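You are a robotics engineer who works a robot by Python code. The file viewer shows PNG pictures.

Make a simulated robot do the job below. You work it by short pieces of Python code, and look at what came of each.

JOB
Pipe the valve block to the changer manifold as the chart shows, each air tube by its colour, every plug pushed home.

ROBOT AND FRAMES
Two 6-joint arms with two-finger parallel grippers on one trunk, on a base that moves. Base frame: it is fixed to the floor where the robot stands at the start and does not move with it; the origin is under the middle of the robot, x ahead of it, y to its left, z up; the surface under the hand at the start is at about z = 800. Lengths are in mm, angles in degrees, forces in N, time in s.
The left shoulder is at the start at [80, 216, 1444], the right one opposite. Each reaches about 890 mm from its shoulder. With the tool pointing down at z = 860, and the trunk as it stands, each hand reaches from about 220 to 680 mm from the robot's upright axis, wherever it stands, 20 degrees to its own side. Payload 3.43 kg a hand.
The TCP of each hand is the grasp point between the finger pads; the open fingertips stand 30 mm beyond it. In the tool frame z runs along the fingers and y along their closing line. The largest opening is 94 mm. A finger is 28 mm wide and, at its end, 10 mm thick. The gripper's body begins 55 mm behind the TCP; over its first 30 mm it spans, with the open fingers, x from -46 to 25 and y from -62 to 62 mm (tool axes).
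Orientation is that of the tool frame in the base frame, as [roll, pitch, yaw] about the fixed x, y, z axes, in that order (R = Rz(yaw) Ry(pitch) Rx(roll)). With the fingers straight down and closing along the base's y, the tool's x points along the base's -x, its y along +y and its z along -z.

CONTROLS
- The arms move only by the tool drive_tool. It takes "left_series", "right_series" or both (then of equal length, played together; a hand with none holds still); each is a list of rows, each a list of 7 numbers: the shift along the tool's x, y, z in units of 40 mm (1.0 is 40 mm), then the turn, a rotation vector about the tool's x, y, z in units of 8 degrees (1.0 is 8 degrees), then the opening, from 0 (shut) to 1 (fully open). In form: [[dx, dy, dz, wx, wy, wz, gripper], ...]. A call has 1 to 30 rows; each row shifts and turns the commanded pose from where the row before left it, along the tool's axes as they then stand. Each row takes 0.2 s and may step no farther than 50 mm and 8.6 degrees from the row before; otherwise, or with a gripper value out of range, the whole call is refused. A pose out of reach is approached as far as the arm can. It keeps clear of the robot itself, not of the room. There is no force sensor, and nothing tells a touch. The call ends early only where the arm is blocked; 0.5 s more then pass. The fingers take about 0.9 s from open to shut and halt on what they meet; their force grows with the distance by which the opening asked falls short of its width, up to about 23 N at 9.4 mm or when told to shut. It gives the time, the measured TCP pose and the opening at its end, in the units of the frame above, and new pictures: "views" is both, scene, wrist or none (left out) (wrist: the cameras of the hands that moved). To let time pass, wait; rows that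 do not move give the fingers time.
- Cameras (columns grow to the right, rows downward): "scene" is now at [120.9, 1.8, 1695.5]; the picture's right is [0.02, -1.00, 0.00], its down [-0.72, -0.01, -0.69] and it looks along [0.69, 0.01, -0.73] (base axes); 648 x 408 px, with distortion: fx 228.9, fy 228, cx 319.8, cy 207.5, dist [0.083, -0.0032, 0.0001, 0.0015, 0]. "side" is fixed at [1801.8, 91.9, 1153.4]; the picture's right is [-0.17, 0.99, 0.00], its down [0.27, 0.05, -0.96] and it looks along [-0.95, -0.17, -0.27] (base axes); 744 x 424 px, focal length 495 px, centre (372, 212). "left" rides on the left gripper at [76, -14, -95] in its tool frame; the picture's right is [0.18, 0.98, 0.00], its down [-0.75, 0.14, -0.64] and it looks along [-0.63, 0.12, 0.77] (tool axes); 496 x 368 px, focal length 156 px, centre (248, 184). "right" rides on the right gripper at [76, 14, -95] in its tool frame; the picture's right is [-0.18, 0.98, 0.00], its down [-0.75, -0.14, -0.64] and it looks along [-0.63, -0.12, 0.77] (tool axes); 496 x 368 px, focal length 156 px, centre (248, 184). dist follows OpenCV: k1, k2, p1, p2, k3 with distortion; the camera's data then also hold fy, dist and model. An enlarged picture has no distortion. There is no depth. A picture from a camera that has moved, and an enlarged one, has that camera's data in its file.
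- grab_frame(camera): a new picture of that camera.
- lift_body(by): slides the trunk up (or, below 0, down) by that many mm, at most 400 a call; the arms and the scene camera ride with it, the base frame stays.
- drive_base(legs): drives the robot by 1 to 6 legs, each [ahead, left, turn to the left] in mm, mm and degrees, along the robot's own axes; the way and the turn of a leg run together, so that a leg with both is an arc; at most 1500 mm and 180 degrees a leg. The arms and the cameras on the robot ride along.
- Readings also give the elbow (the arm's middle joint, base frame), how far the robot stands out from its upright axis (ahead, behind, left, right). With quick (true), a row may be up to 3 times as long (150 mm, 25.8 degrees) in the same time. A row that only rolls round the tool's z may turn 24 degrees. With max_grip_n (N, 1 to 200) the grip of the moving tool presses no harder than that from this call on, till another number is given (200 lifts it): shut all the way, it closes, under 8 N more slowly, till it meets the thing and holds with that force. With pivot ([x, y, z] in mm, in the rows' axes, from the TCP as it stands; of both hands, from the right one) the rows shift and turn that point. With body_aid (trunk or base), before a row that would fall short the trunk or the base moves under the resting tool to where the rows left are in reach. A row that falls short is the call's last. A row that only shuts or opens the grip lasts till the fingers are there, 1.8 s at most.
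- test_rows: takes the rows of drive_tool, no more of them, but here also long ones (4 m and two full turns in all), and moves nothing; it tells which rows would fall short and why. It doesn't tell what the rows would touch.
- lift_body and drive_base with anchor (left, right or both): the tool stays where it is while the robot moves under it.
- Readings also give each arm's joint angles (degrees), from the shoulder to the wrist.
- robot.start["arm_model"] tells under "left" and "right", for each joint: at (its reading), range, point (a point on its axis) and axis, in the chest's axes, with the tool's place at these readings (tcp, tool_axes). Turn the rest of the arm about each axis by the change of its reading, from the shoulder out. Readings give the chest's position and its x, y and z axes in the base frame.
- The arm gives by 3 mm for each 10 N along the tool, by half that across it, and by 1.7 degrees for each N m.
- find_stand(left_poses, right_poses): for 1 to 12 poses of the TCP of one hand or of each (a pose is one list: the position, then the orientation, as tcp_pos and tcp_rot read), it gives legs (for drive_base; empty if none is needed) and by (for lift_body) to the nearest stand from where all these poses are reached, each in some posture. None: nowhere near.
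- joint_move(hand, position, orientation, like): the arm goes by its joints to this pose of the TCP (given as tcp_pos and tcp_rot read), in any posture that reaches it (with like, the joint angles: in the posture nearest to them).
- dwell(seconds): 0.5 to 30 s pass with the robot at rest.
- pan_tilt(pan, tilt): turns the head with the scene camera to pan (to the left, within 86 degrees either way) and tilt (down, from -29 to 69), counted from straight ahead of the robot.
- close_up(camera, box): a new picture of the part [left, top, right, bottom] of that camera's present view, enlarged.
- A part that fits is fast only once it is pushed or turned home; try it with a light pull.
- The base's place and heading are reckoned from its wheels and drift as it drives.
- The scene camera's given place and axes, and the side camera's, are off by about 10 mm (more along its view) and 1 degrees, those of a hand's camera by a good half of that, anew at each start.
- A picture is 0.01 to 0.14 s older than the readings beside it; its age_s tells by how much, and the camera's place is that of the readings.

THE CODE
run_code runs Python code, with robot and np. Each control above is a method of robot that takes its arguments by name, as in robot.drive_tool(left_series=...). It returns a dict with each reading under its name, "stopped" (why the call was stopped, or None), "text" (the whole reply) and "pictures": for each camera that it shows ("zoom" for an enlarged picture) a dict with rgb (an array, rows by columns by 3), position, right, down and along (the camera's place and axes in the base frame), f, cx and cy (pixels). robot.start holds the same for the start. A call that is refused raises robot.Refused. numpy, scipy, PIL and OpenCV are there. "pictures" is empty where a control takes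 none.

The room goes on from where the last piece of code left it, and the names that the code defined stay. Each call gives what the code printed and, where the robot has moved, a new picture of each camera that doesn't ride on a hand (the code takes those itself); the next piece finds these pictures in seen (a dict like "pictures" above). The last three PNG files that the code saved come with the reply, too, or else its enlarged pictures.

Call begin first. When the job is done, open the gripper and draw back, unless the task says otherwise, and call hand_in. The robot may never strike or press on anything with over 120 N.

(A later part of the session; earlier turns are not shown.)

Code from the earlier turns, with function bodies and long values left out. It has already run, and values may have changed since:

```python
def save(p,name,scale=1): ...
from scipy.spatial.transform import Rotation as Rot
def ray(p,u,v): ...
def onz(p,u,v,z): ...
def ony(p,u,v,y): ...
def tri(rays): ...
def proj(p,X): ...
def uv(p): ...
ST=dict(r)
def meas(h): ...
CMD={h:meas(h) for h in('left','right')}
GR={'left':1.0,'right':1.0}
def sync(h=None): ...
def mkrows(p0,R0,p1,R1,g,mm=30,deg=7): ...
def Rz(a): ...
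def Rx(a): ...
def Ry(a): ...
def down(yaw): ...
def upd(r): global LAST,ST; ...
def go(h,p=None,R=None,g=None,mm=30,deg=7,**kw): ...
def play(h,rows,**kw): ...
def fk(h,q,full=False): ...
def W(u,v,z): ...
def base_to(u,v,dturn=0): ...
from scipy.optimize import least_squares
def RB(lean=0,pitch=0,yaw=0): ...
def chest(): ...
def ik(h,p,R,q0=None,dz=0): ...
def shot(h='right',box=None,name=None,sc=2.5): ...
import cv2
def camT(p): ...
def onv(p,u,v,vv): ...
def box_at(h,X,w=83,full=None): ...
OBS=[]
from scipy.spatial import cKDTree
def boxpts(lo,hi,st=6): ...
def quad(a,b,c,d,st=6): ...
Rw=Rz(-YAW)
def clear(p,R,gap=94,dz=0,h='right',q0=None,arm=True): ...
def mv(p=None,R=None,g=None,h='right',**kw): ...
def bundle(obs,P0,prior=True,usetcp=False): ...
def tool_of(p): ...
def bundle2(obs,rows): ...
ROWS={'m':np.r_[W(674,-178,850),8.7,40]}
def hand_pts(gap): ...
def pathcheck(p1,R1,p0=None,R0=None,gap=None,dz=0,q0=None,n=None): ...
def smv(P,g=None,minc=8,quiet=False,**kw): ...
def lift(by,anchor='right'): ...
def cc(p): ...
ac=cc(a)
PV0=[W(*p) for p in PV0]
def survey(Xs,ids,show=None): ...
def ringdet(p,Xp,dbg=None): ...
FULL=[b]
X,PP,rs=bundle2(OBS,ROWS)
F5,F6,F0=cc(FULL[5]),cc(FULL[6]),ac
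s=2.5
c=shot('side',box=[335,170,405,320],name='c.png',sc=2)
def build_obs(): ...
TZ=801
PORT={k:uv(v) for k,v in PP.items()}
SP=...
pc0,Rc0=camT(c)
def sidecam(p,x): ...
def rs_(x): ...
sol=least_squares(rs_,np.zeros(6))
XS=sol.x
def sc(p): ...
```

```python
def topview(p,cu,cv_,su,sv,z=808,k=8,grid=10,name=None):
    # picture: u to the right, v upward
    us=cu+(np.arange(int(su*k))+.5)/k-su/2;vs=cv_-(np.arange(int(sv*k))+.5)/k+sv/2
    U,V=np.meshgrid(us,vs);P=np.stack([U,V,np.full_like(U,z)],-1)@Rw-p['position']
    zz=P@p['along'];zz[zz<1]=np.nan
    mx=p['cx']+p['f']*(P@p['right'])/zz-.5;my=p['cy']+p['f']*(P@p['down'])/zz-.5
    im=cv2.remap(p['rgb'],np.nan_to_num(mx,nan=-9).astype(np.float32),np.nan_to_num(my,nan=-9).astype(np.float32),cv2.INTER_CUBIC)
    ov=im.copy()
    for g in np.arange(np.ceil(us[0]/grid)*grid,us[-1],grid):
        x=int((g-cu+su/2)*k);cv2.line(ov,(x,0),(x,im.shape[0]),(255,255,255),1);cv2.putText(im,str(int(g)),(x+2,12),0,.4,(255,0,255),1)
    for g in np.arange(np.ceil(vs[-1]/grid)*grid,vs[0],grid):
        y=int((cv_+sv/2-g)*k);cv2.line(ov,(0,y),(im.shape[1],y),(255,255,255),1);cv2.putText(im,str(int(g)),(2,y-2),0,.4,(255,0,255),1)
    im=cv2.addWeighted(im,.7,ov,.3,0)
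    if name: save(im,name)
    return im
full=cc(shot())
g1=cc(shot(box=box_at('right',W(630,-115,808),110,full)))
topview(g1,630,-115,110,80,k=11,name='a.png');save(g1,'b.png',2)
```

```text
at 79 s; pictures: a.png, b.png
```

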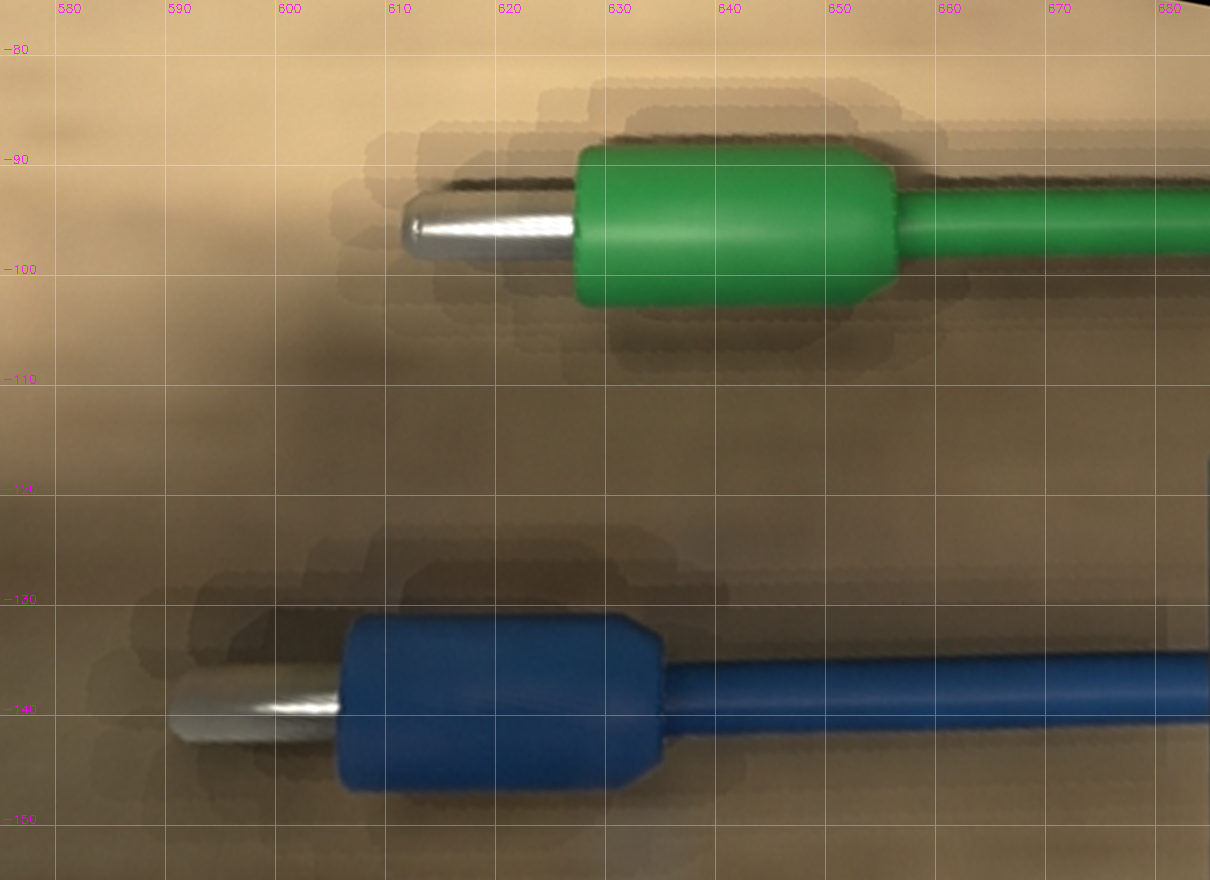

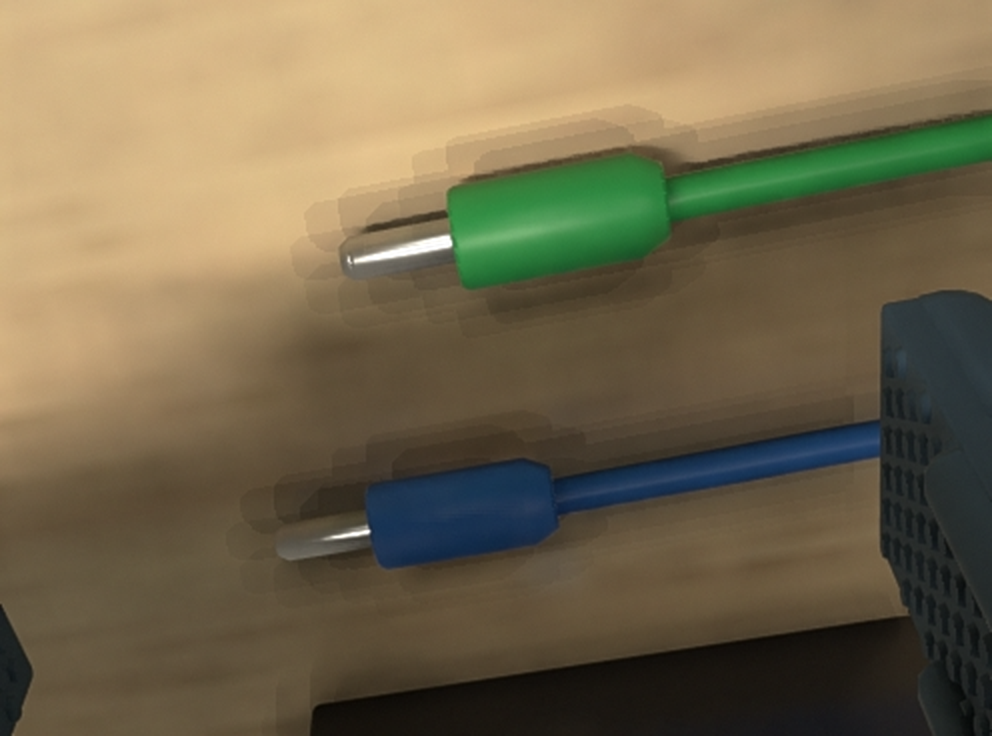

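```python
PITCH=6;DG=20
def grasp_pose(front,tubedir,pitch=PITCH,d=DG,lean=0,h=0.8,open_=24):
    # front: (u,v) of the sleeve's front; tubedir: heading (deg, from +u) from plug toward its tube
    R=RB(lean,pitch,tubedir-90)
    c=W(front[0]+d*np.cos(np.radians(tubedir)),front[1]+d*np.sin(np.radians(tubedir)),TZ+6.8)
    tips=np.array([[x,y,30] for x in(-14,14) for y in(-open_/2-10,open_/2+10)])@R.T
    # slide along tool z until lowest tip corner is h above the bench
    s=(c[2]+tips[:,2].min()-TZ-h)/R[2,2]
    return c-R[:,2]*s,R,s
smv((620,-95,935,0,0,0),g=0.3)
for yw in(90,180,263): smv((620,-95,935,0,0,yw))
p,R,s_=grasp_pose((627.3,-95.5),-7+360);print(uv(p),s_,clear(p,R,28))
hp=uv(p)+[0,0,22];smv((*hp,R))
full=cc(shot(name='b.png'))
g1=cc(shot(box=box_at('right',W(640,-95,808),110,full)))
topview(g1,645,-95,100,70,k=11,name='a.png');print(ST['right_finger_gap'])
```

```text
[618.78 -96.1  935.4 ] {'chart': 80, 'man': 67, 'valve': 234, 'table': 86, 'wall': 276} [54.7, 4.4, 0.0, 102.3, 0.3, -107.1, 94.6]
[620.23 -93.9  937.1 ] {'chart': 83, 'man': 57, 'valve': 259, 'table': 104, 'wall': 277} [54.4, 4.5, 0.0, 102.3, 0.0, -106.9, 4.7]
  pose error [-0.44 -2.57 -2.5 ] 0.1
[619.18 -97.48 932.5 ] {'chart': 84, 'man': 58, 'valve': 259, 'table': 104, 'wall': 265} [54.6, 4.4, 0.0, 101.9, 0.0, -106.4, -85.5]
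[619.77 -96.25 935.9 ] {'chart': 79, 'man': 56, 'valve': 235, 'table': 102, 'wall': 255} [54.3, 4.3, 0.0, 102.6, -0.2, -106.6, -168.5]
[649.79 -98.26 833.1 ] 25.438409616338472 {'q': [56, 13, 72, 1, -91, -170], 'ikerr': 0.0, 'chart': 66, 'man': 19, 'valve': 156, 'table': 1, 'wall': 277}
[649.13 -98.12 856.4 ] {'chart': 58, 'man': 28, 'valve': 161, 'table': 23, 'wall': 277} [55.6, 12.1, 0.0, 77.9, 1.1, -96.2, -169.5]
27.8
at 90 s; pictures: scene, side, b.png, a.png
```

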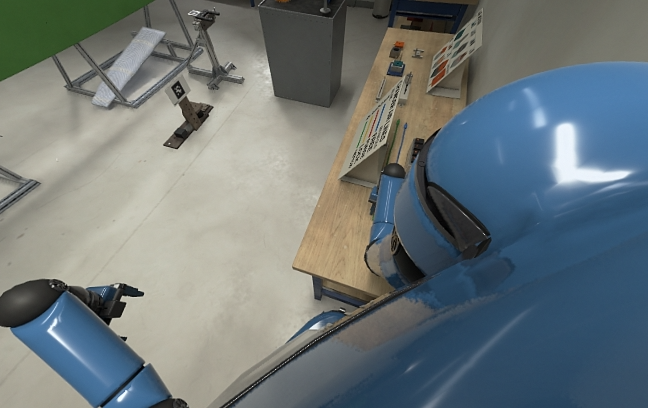

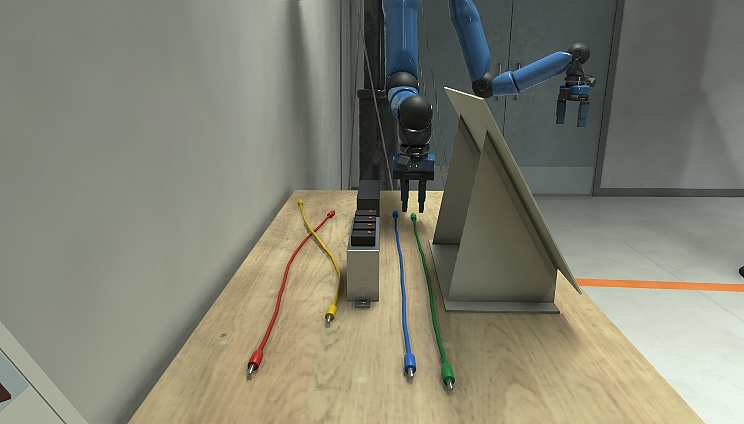

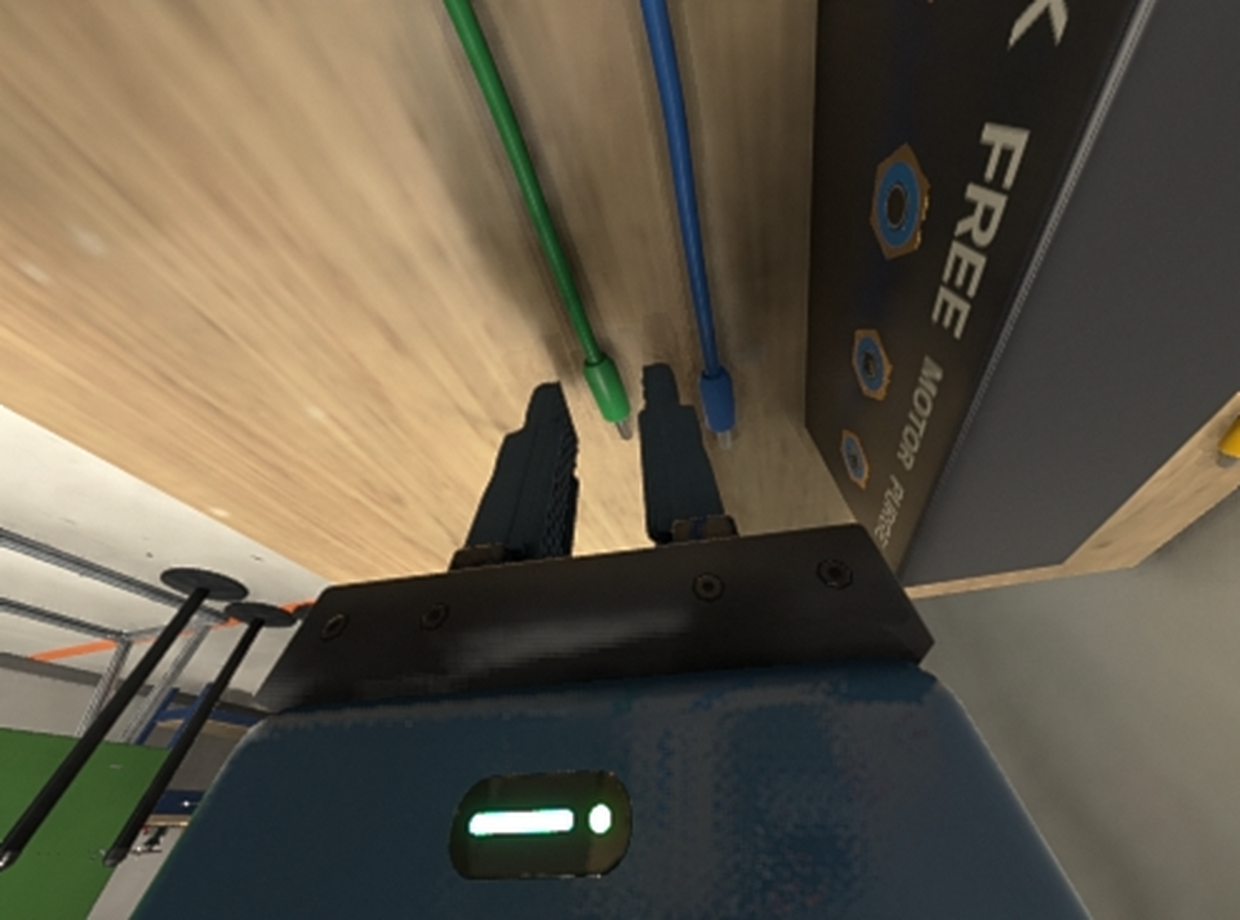

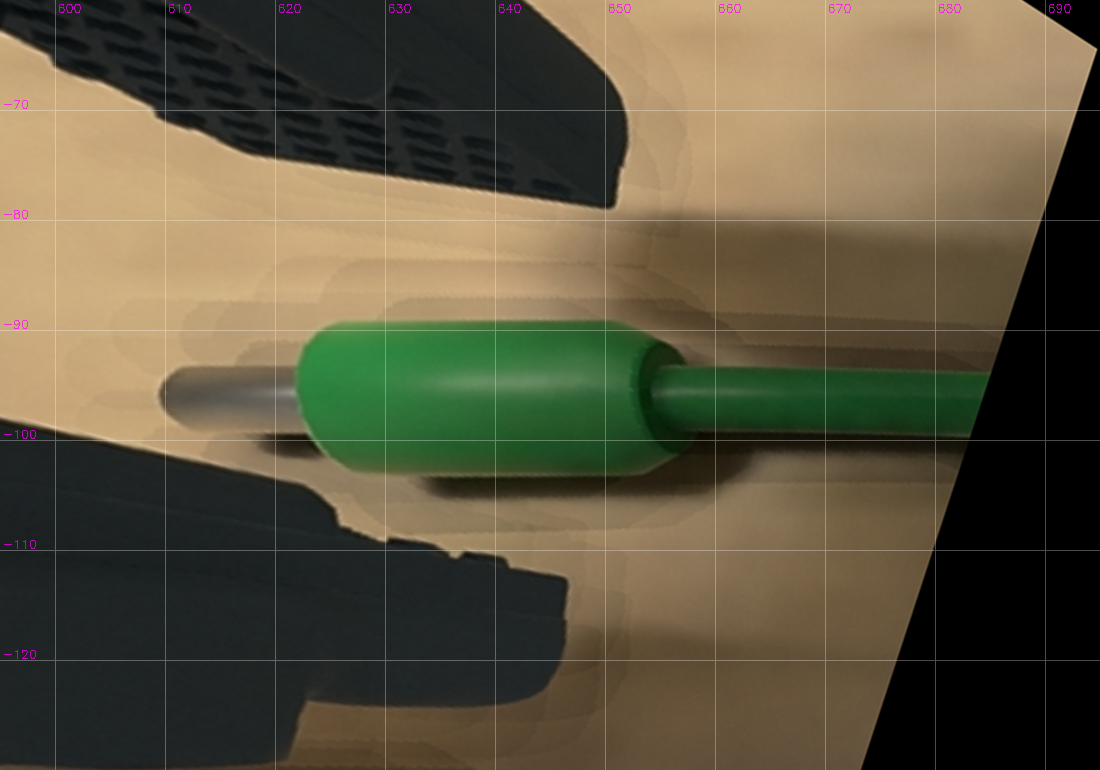

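```python
def tool_now():
    return tool_of(shot())
def fine(p,R,tol=0.7,n=3,g=None,**kw):
    # go to a pose by the averaged readings
    for i in range(n):
        pt,Rt=tool_now()
        e=np.linalg.norm(pt-p);a=np.degrees(np.linalg.norm(Rot.from_matrix(Rt.T@R).as_rotvec()))
        if e<tol and a<0.5: break
        rows=mkrows(pt,Rt,p,R,GR['right'],kw.get('mm',8),4)
        play('right',rows);sync('right')
    pt,Rt=tool_now();return uv(pt-p)
def grip(g,**kw):
    GR['right']=g;r=upd(robot.drive_tool(right_series=[[0,0,0,0,0,0,g]],**kw));sync('right');return ST['right_finger_gap']
p,R,s_=grasp_pose((626.8,-94.0),-7+360)
print(fine(p+[0,0,5],R));print(fine(p,R,n=1))
c=shot('side',box=[375,170,455,240],name='c.png',sc=1.5)
print(grip(0.0),uv(meas('right')[0]))
a=shot(box=[190,110,300,230],name='a.png')
```

```text
[-1.29  2.23 -0.47]
[ 2.19 -1.14 -1.37]
12.5 [652.05 -98.16 832.3 ]
at 93 s; pictures: scene, side, c.png, a.png
```

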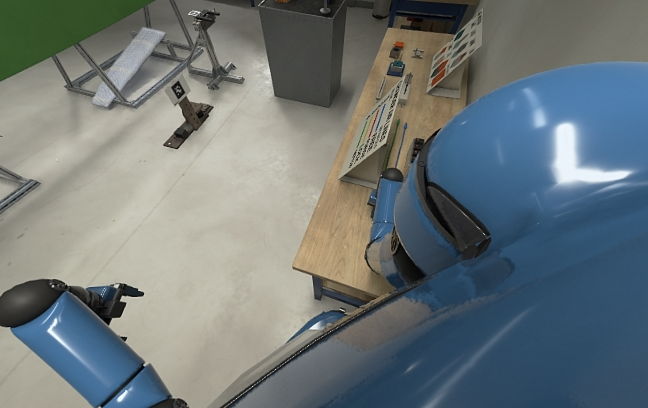

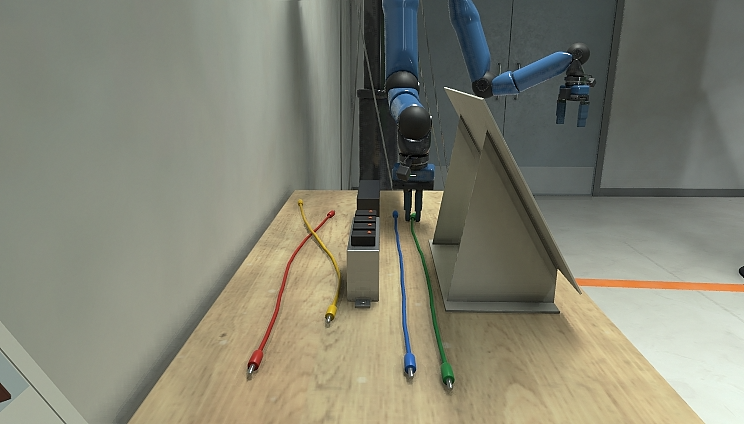

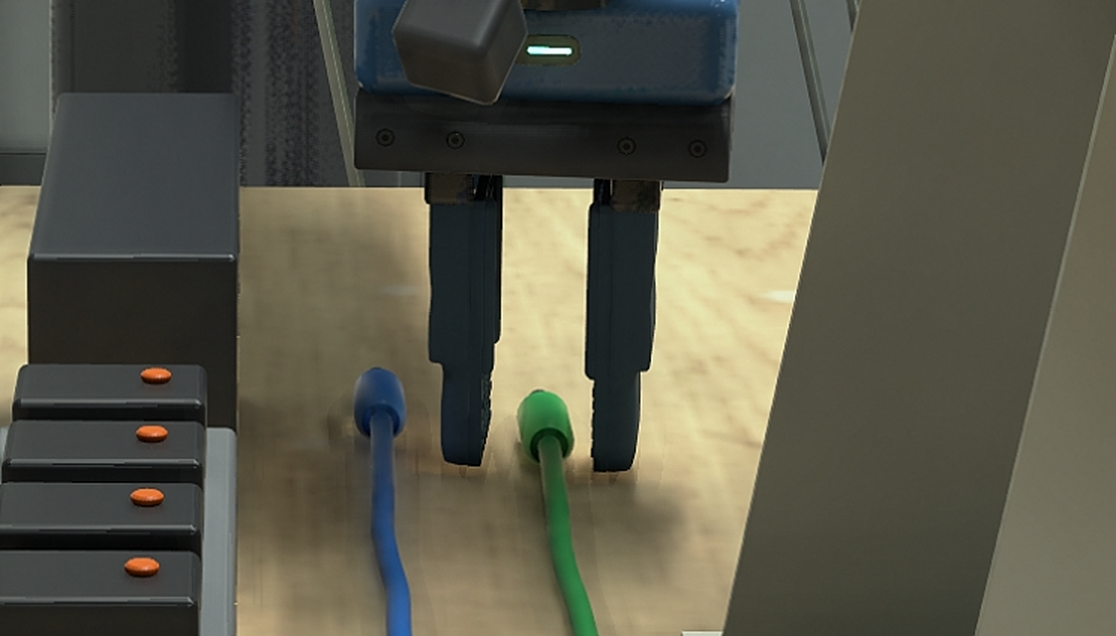

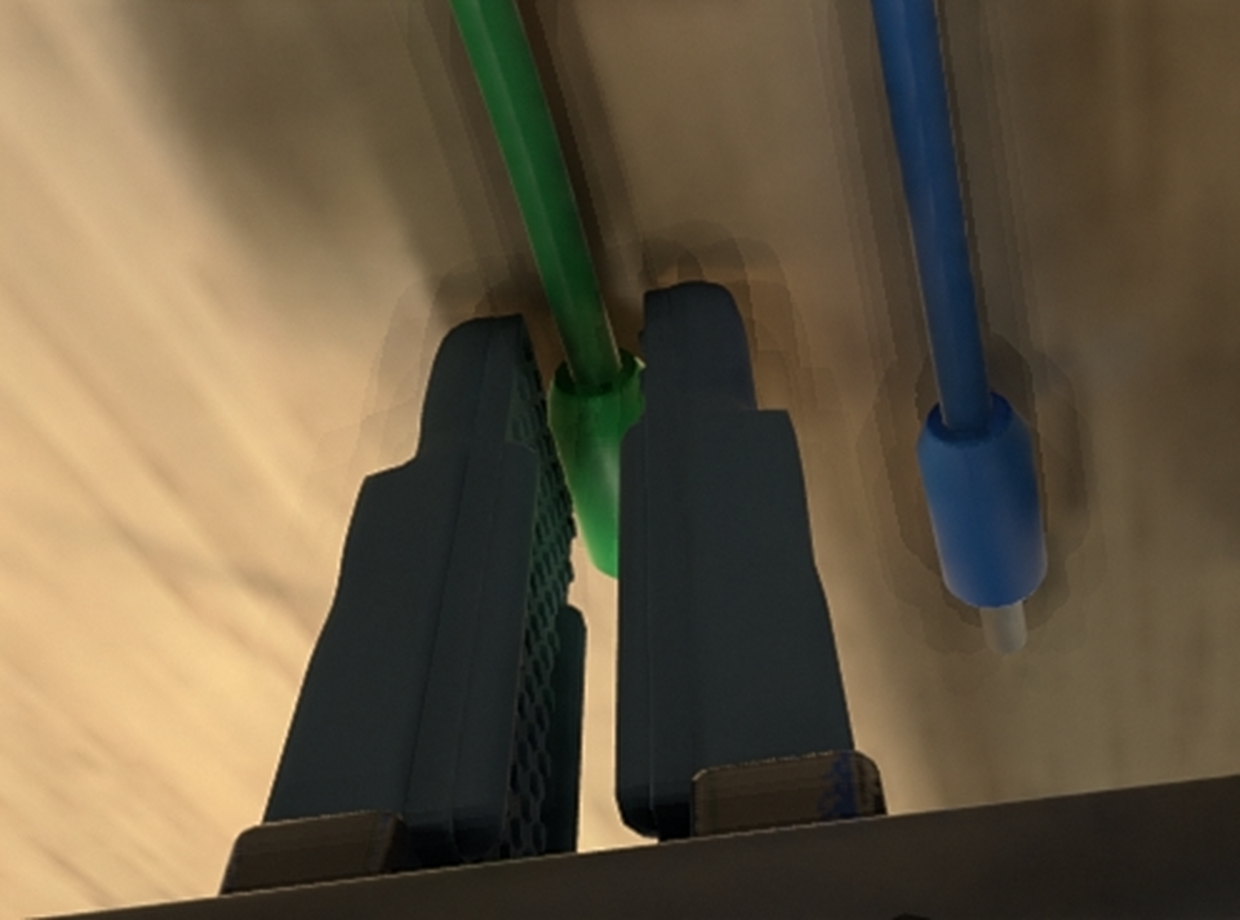

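```python
smv((645,-95,890,0,6,263),minc=-2,mm=15)
a=shot(name='a.png',sc=2)
smv((560,-50,900,0,6,255),mm=20)
smv((450,40,900,0,6,245),mm=20)
b=shot(name='b.png',sc=2)
c=shot('side',box=[330,150,570,400],name='c.png',sc=1.5)
```

```text
[646.  -94.1 889.9] {'chart': 48, 'man': 34, 'valve': 164, 'table': 29, 'wall': 277} [55.1, 11.1, 0.0, 85.4, 1.1, -102.6, -168.9]
[558.66 -49.37 900.6 ] {'chart': 65, 'man': 70, 'valve': 208, 'table': 61, 'wall': 277} [47.3, -1.8, 0.0, 103.2, 3.3, -106.6, -152.4]
[450.1   39.78 900.6 ] {'chart': 112, 'man': 112, 'valve': 300, 'table': 68, 'wall': 254} [24.3, -12.3, 0.0, 113.0, 5.0, -104.0, -119.4]
at 99 s; pictures: scene, side, a.png, b.png, c.png
```

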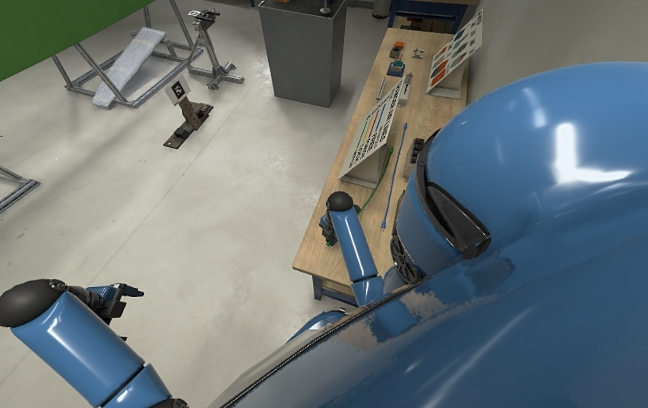

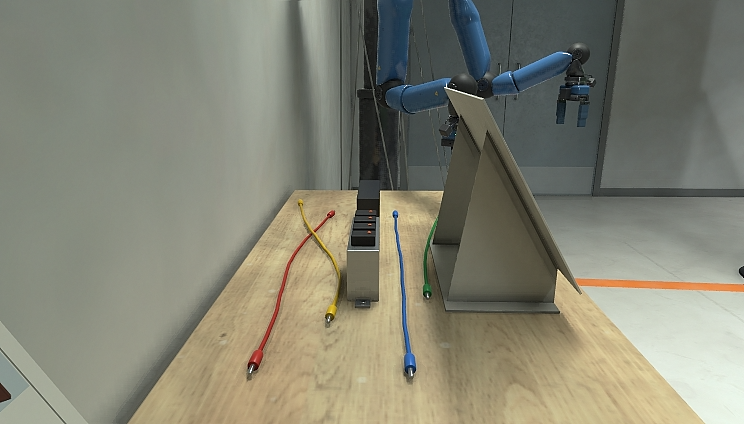

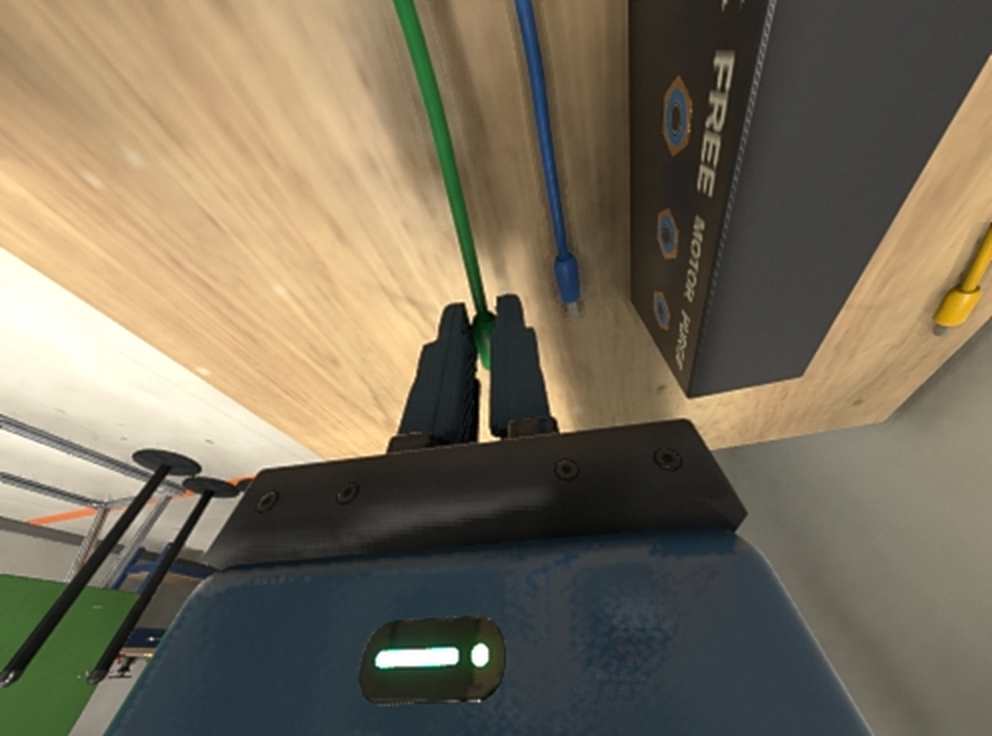

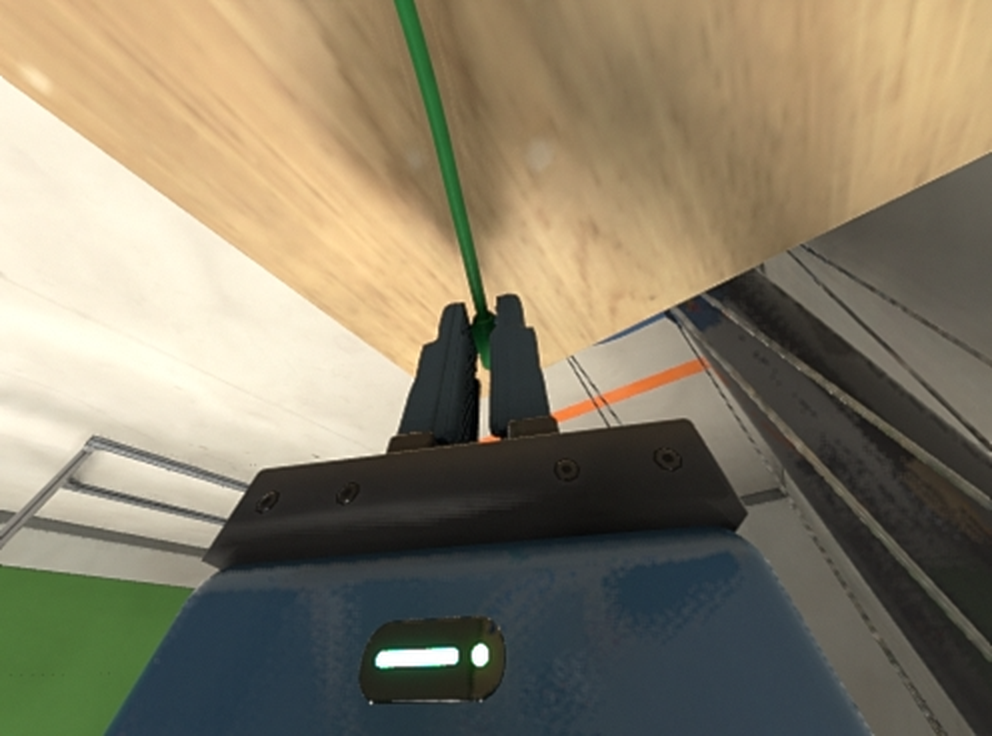

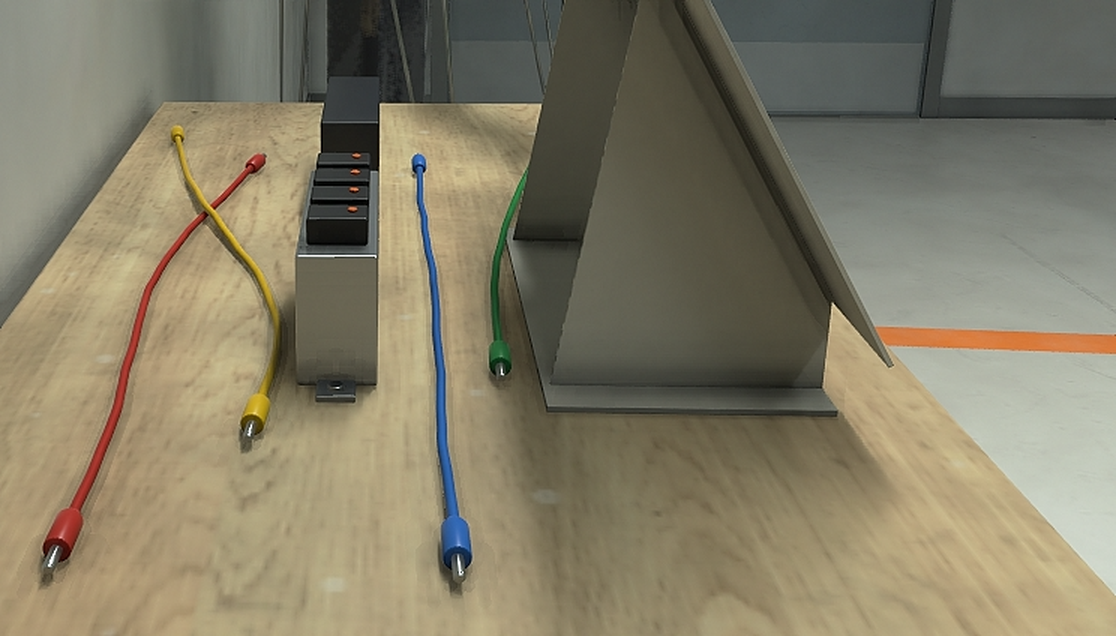

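```python
smv((350,110,920,0,6,240),mm=20)
smv((270,230,940,0,6,232),mm=20)
upd(robot.pan_tilt(pan=-35,tilt=50))
def overview(name='o.png',box=[230,130,470,330]):
    p=robot.close_up(camera='scene',box=box)['pictures']['zoom'];save(p,name,2);return p
o=overview()
c=shot('side',box=[330,150,570,400],name='c.png',sc=1.5)
```

```text
[349.02 108.45 921.6 ] {'chart': 210, 'man': 195, 'valve': 436, 'table': 73, 'wall': 227} [-1.4, -15.3, 0.0, 119.6, 6.3, -104.1, -88.1]
[271.17 231.04 940.4 ] {'chart': 314, 'man': 305, 'valve': 553, 'table': 93, 'wall': 237} [-23.3, -0.7, 0.0, 108.8, 5.4, -104.9, -57.8]
at 104 s; pictures: scene, side, o.png, c.png
```

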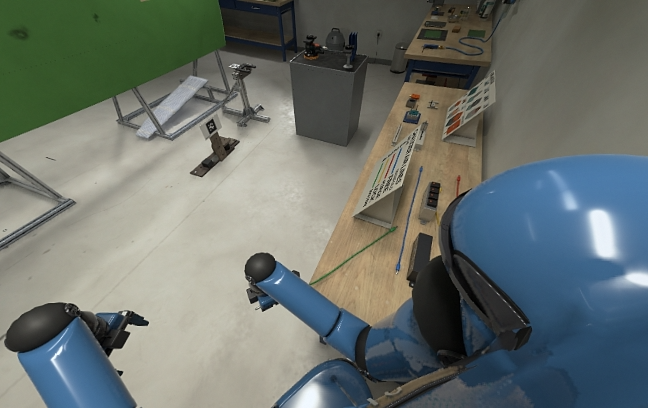

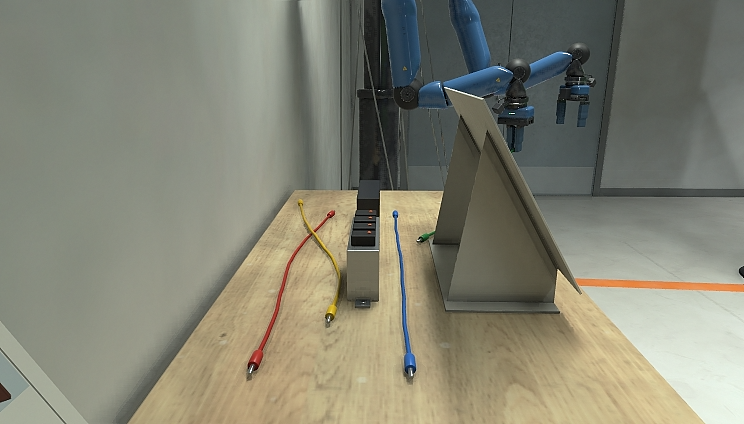

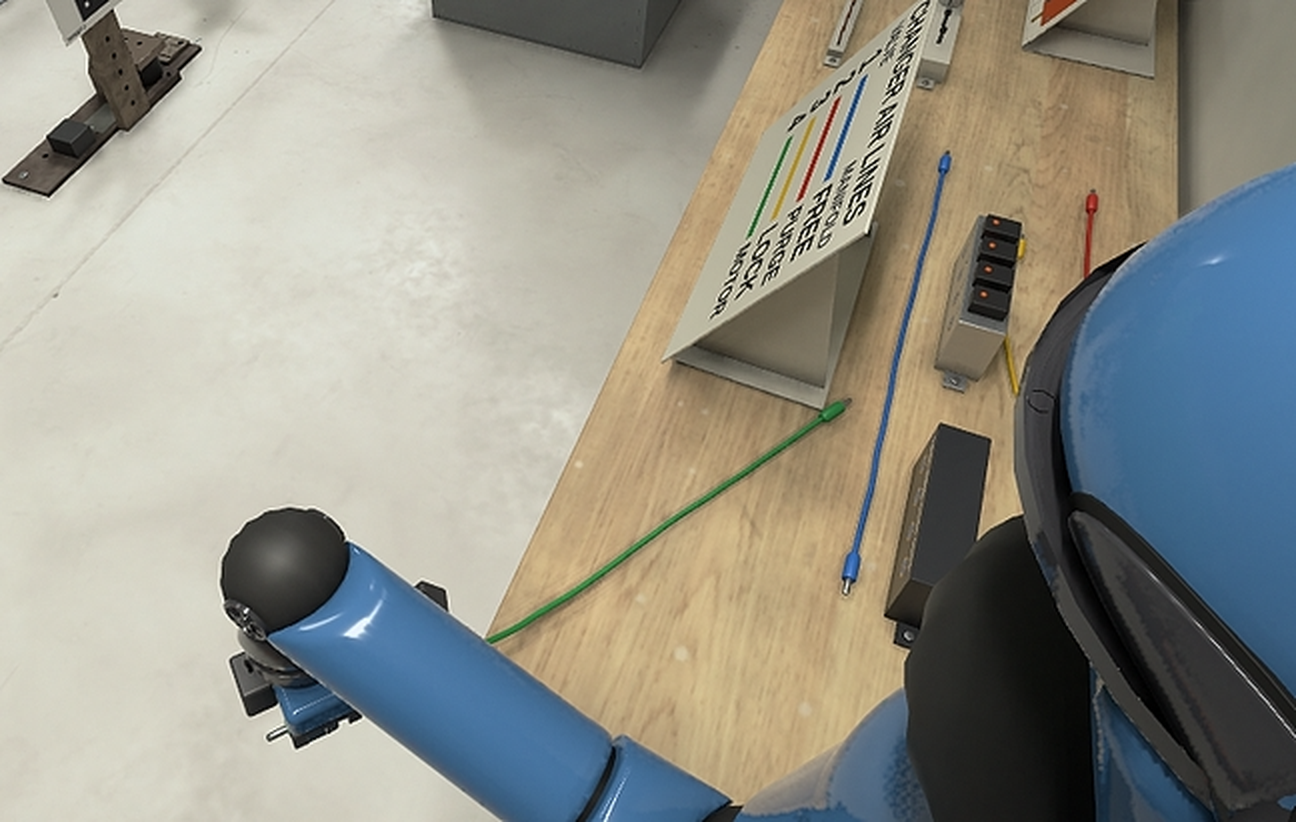

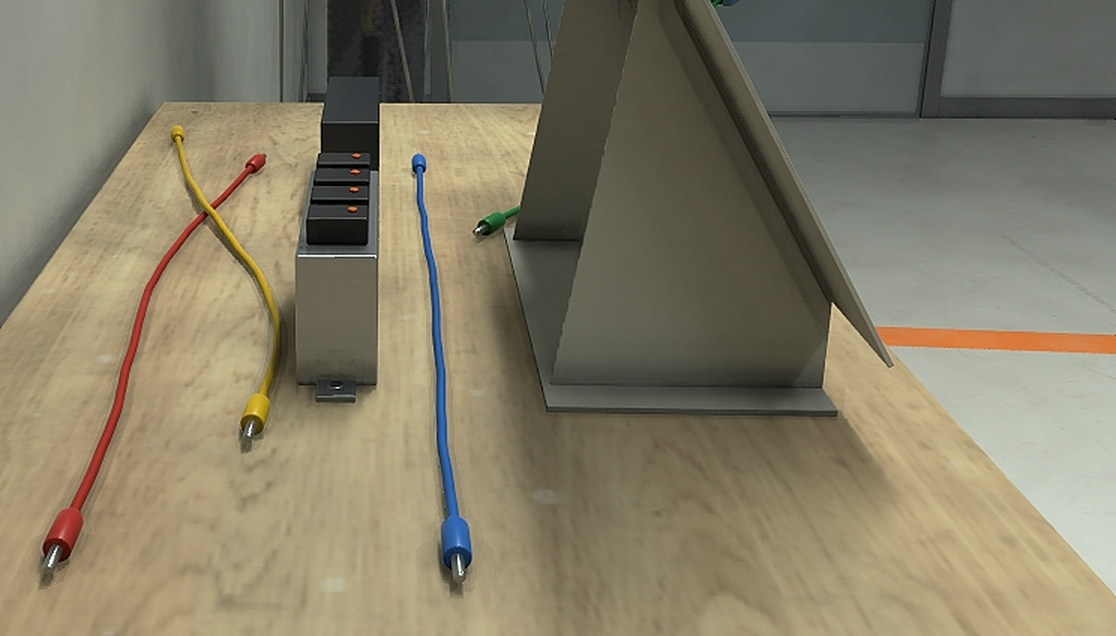

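```python
sync();print(uv(CMD['left'][0]))
go('left',W(-100,530,985),down(120+15));go('left',W(-260,520,985),down(120+35))
lift(60,None)
smv((190,300,1010,0,6,232),mm=20)
smv((120,320,1020,0,6,230),mm=20)
o=overview()
```

```text
[ 38.04 477.34 994.3 ]
chest [28.7, -81.7, 1502.2] [271.48 229.78 998.7 ] None [-23.2, -0.8, 0.0, 109.1, 5.4, -105.1, -58.0]
  pose error [-1.64 -1.29  3.9 ] 0.3
[ 188.19  298.97 1013.9 ] {'chart': 437, 'man': 380, 'valve': 658, 'table': 169, 'wall': 277} [-36.0, 10.1, 0.0, 98.4, 4.6, -104.1, -45.5]
[ 121.47  322.44 1019.6 ] {'chart': 462, 'man': 425, 'valve': 696, 'table': 185, 'wall': 276} [-44.3, 15.5, 0.0, 92.1, 3.5, -102.8, -35.9]
at 112 s; pictures: scene, side, o.png
```

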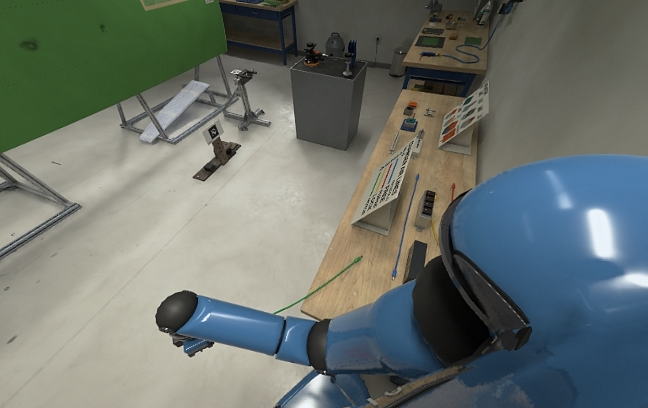

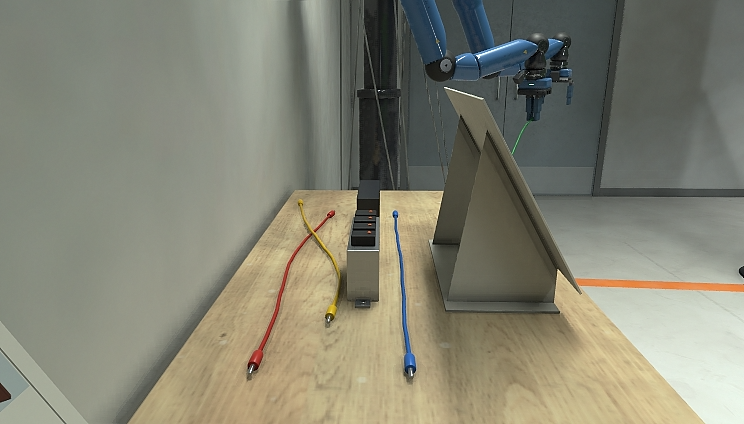

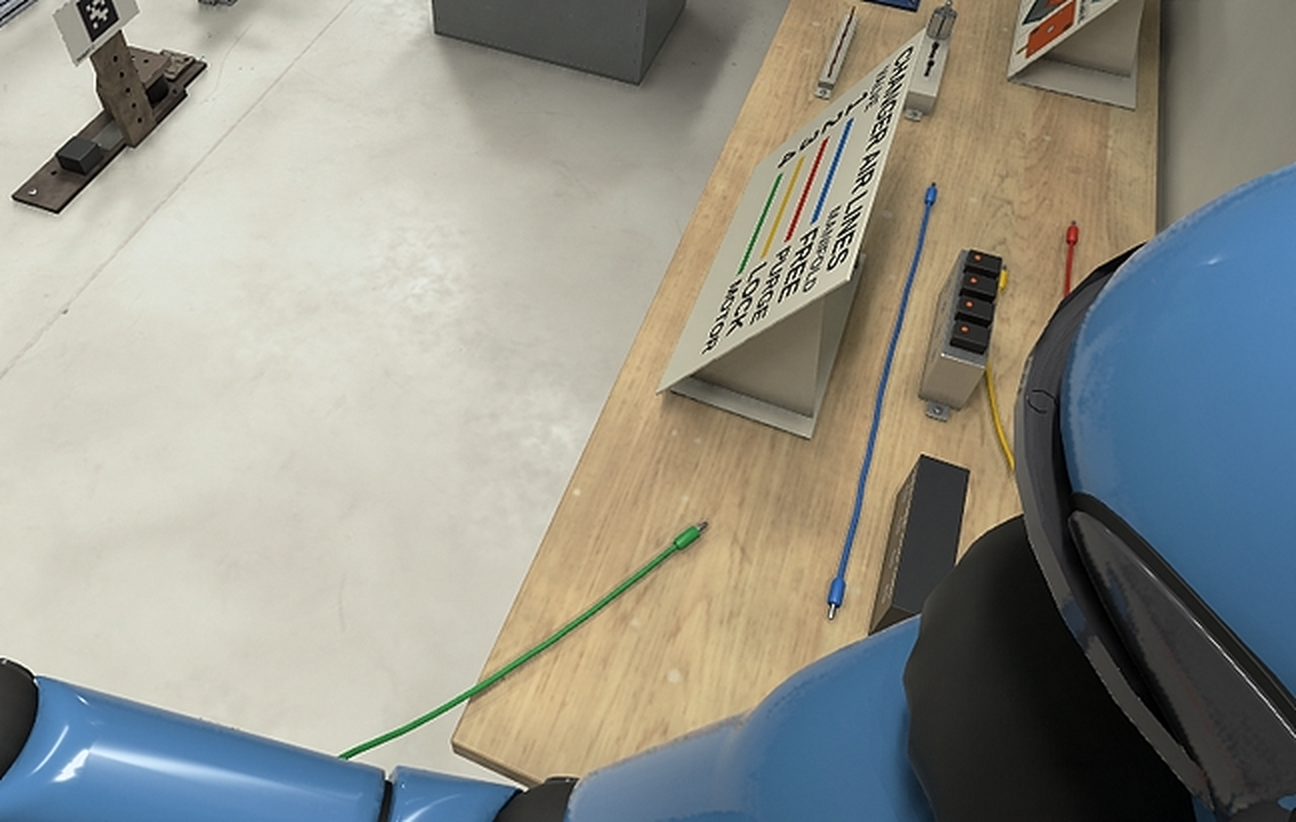

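```python
smv((290,320,1020,0,6,190),mm=20)
smv((450,240,1020,0,6,150),mm=20)
o=overview('a.png')
smv((560,90,1020,0,6,110),mm=20)
o=overview('b.png')
```

```text
pose error [-0.96 -1.68 -3.4 ] 0.1
[ 288.8   318.48 1016.6 ] {'chart': 429, 'man': 401, 'valve': 667, 'table': 187, 'wall': 277} [-24.1, 12.3, 0.0, 96.0, 1.7, -102.6, -16.3]
[ 451.42  240.18 1021.9 ] {'chart': 312, 'man': 362, 'valve': 587, 'table': 185, 'wall': 277} [-1.2, 8.5, 0.0, 102.0, -0.1, -104.4, 0.3]
[ 558.37   88.26 1018.9 ] {'chart': 154, 'man': 270, 'valve': 425, 'table': 188, 'wall': 276} [23.9, 2.4, 0.0, 109.2, -1.7, -105.5, 14.8]
at 119 s; pictures: scene, side, a.png, b.png
```

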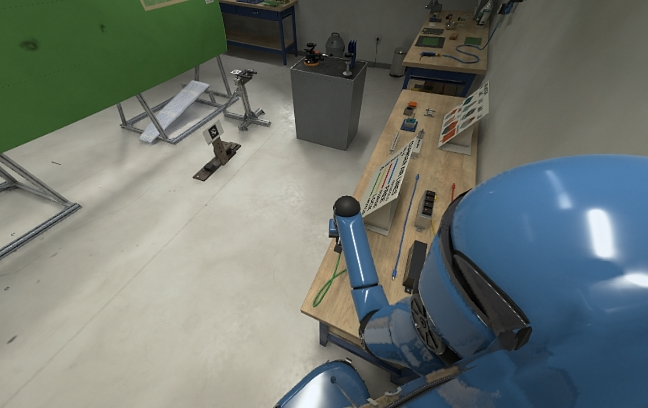

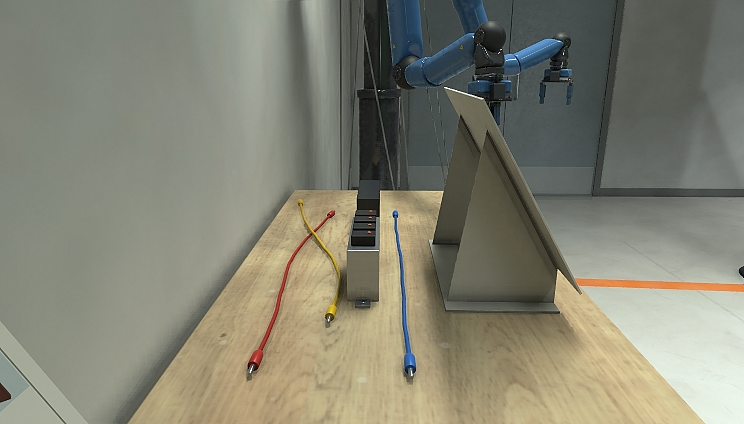

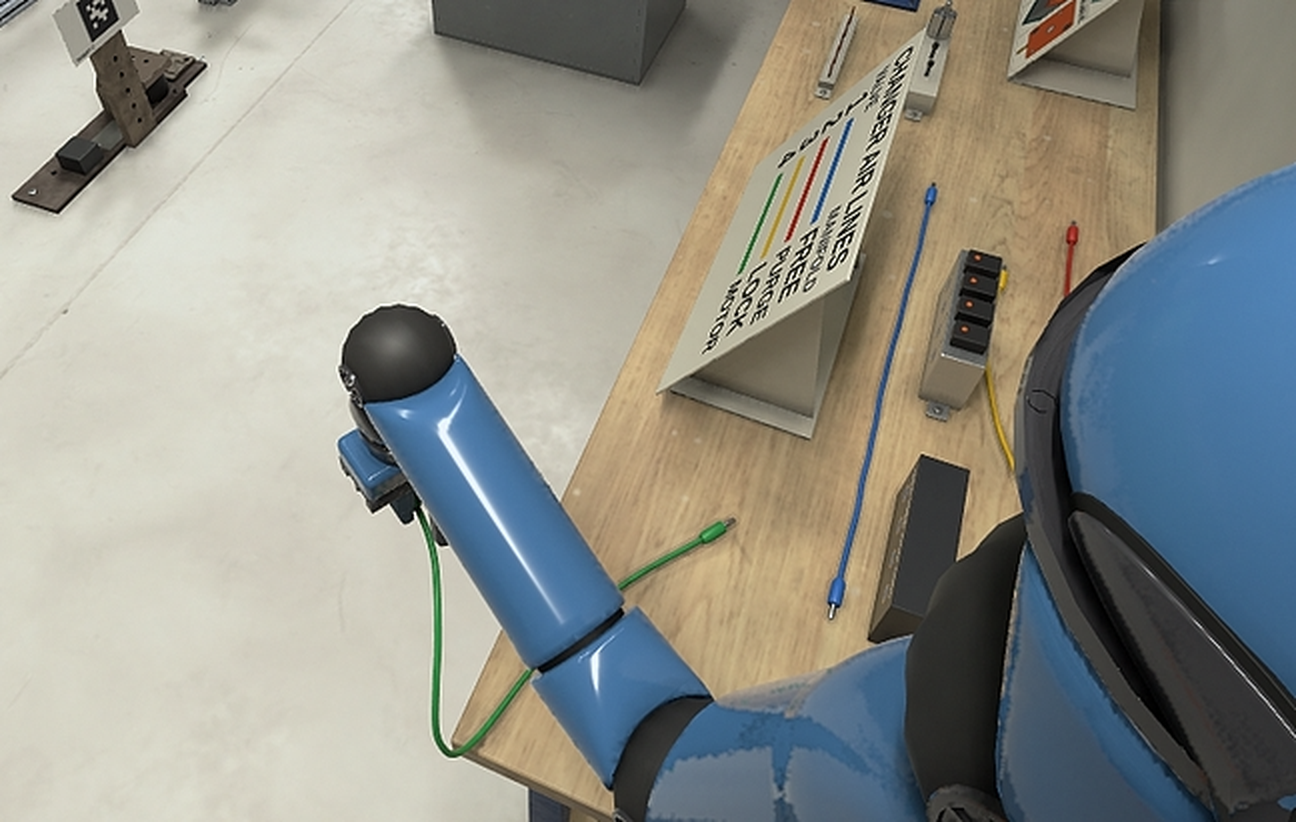

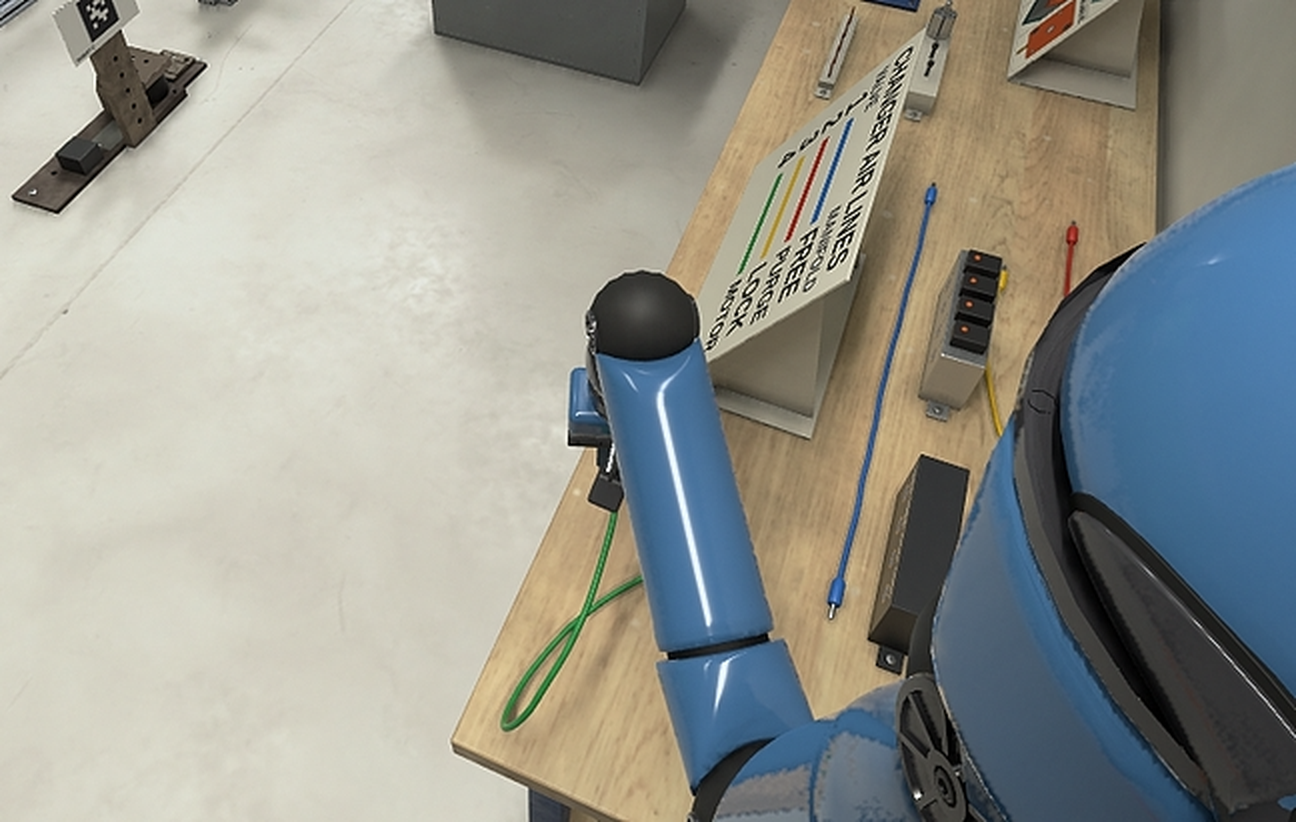

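```python
smv((655,0,1000,0,6,85),mm=20)
smv((690,-125,950,0,6,60),mm=20)
o=overview('a.png')
lift(-60)
smv((850,-156,930,20,6,40),mm=20)
o=overview('b.png')
c=shot('side',box=[330,130,500,330],name='c.png',sc=1.5)
```

```text
[ 655.4     1.08 1002.  ] {'chart': 47, 'man': 180, 'valve': 297, 'table': 168, 'wall': 276} [41.0, 10.0, 0.0, 96.5, -2.4, -101.1, 22.1]
[ 690.27 -125.45  949.  ] {'chart': 31, 'man': 46, 'valve': 205, 'table': 118, 'wall': 276} [57.5, 11.9, 0.0, 84.5, -3.0, -91.5, 31.5]
chest [28.0, -79.7, 1444.8] [ 690.82 -125.13  949.3 ] None [57.4, 12.8, 0.0, 93.7, -3.1, -101.6, 30.9]
[ 848.67 -156.67  930.4 ] {'chart': 43, 'man': 31, 'valve': 43, 'table': 94, 'wall': 234} [65.3, 32.4, 0.0, 57.7, 10.6, -71.8, 43.6]
at 131 s; pictures: scene, side, a.png, b.png, c.png
```

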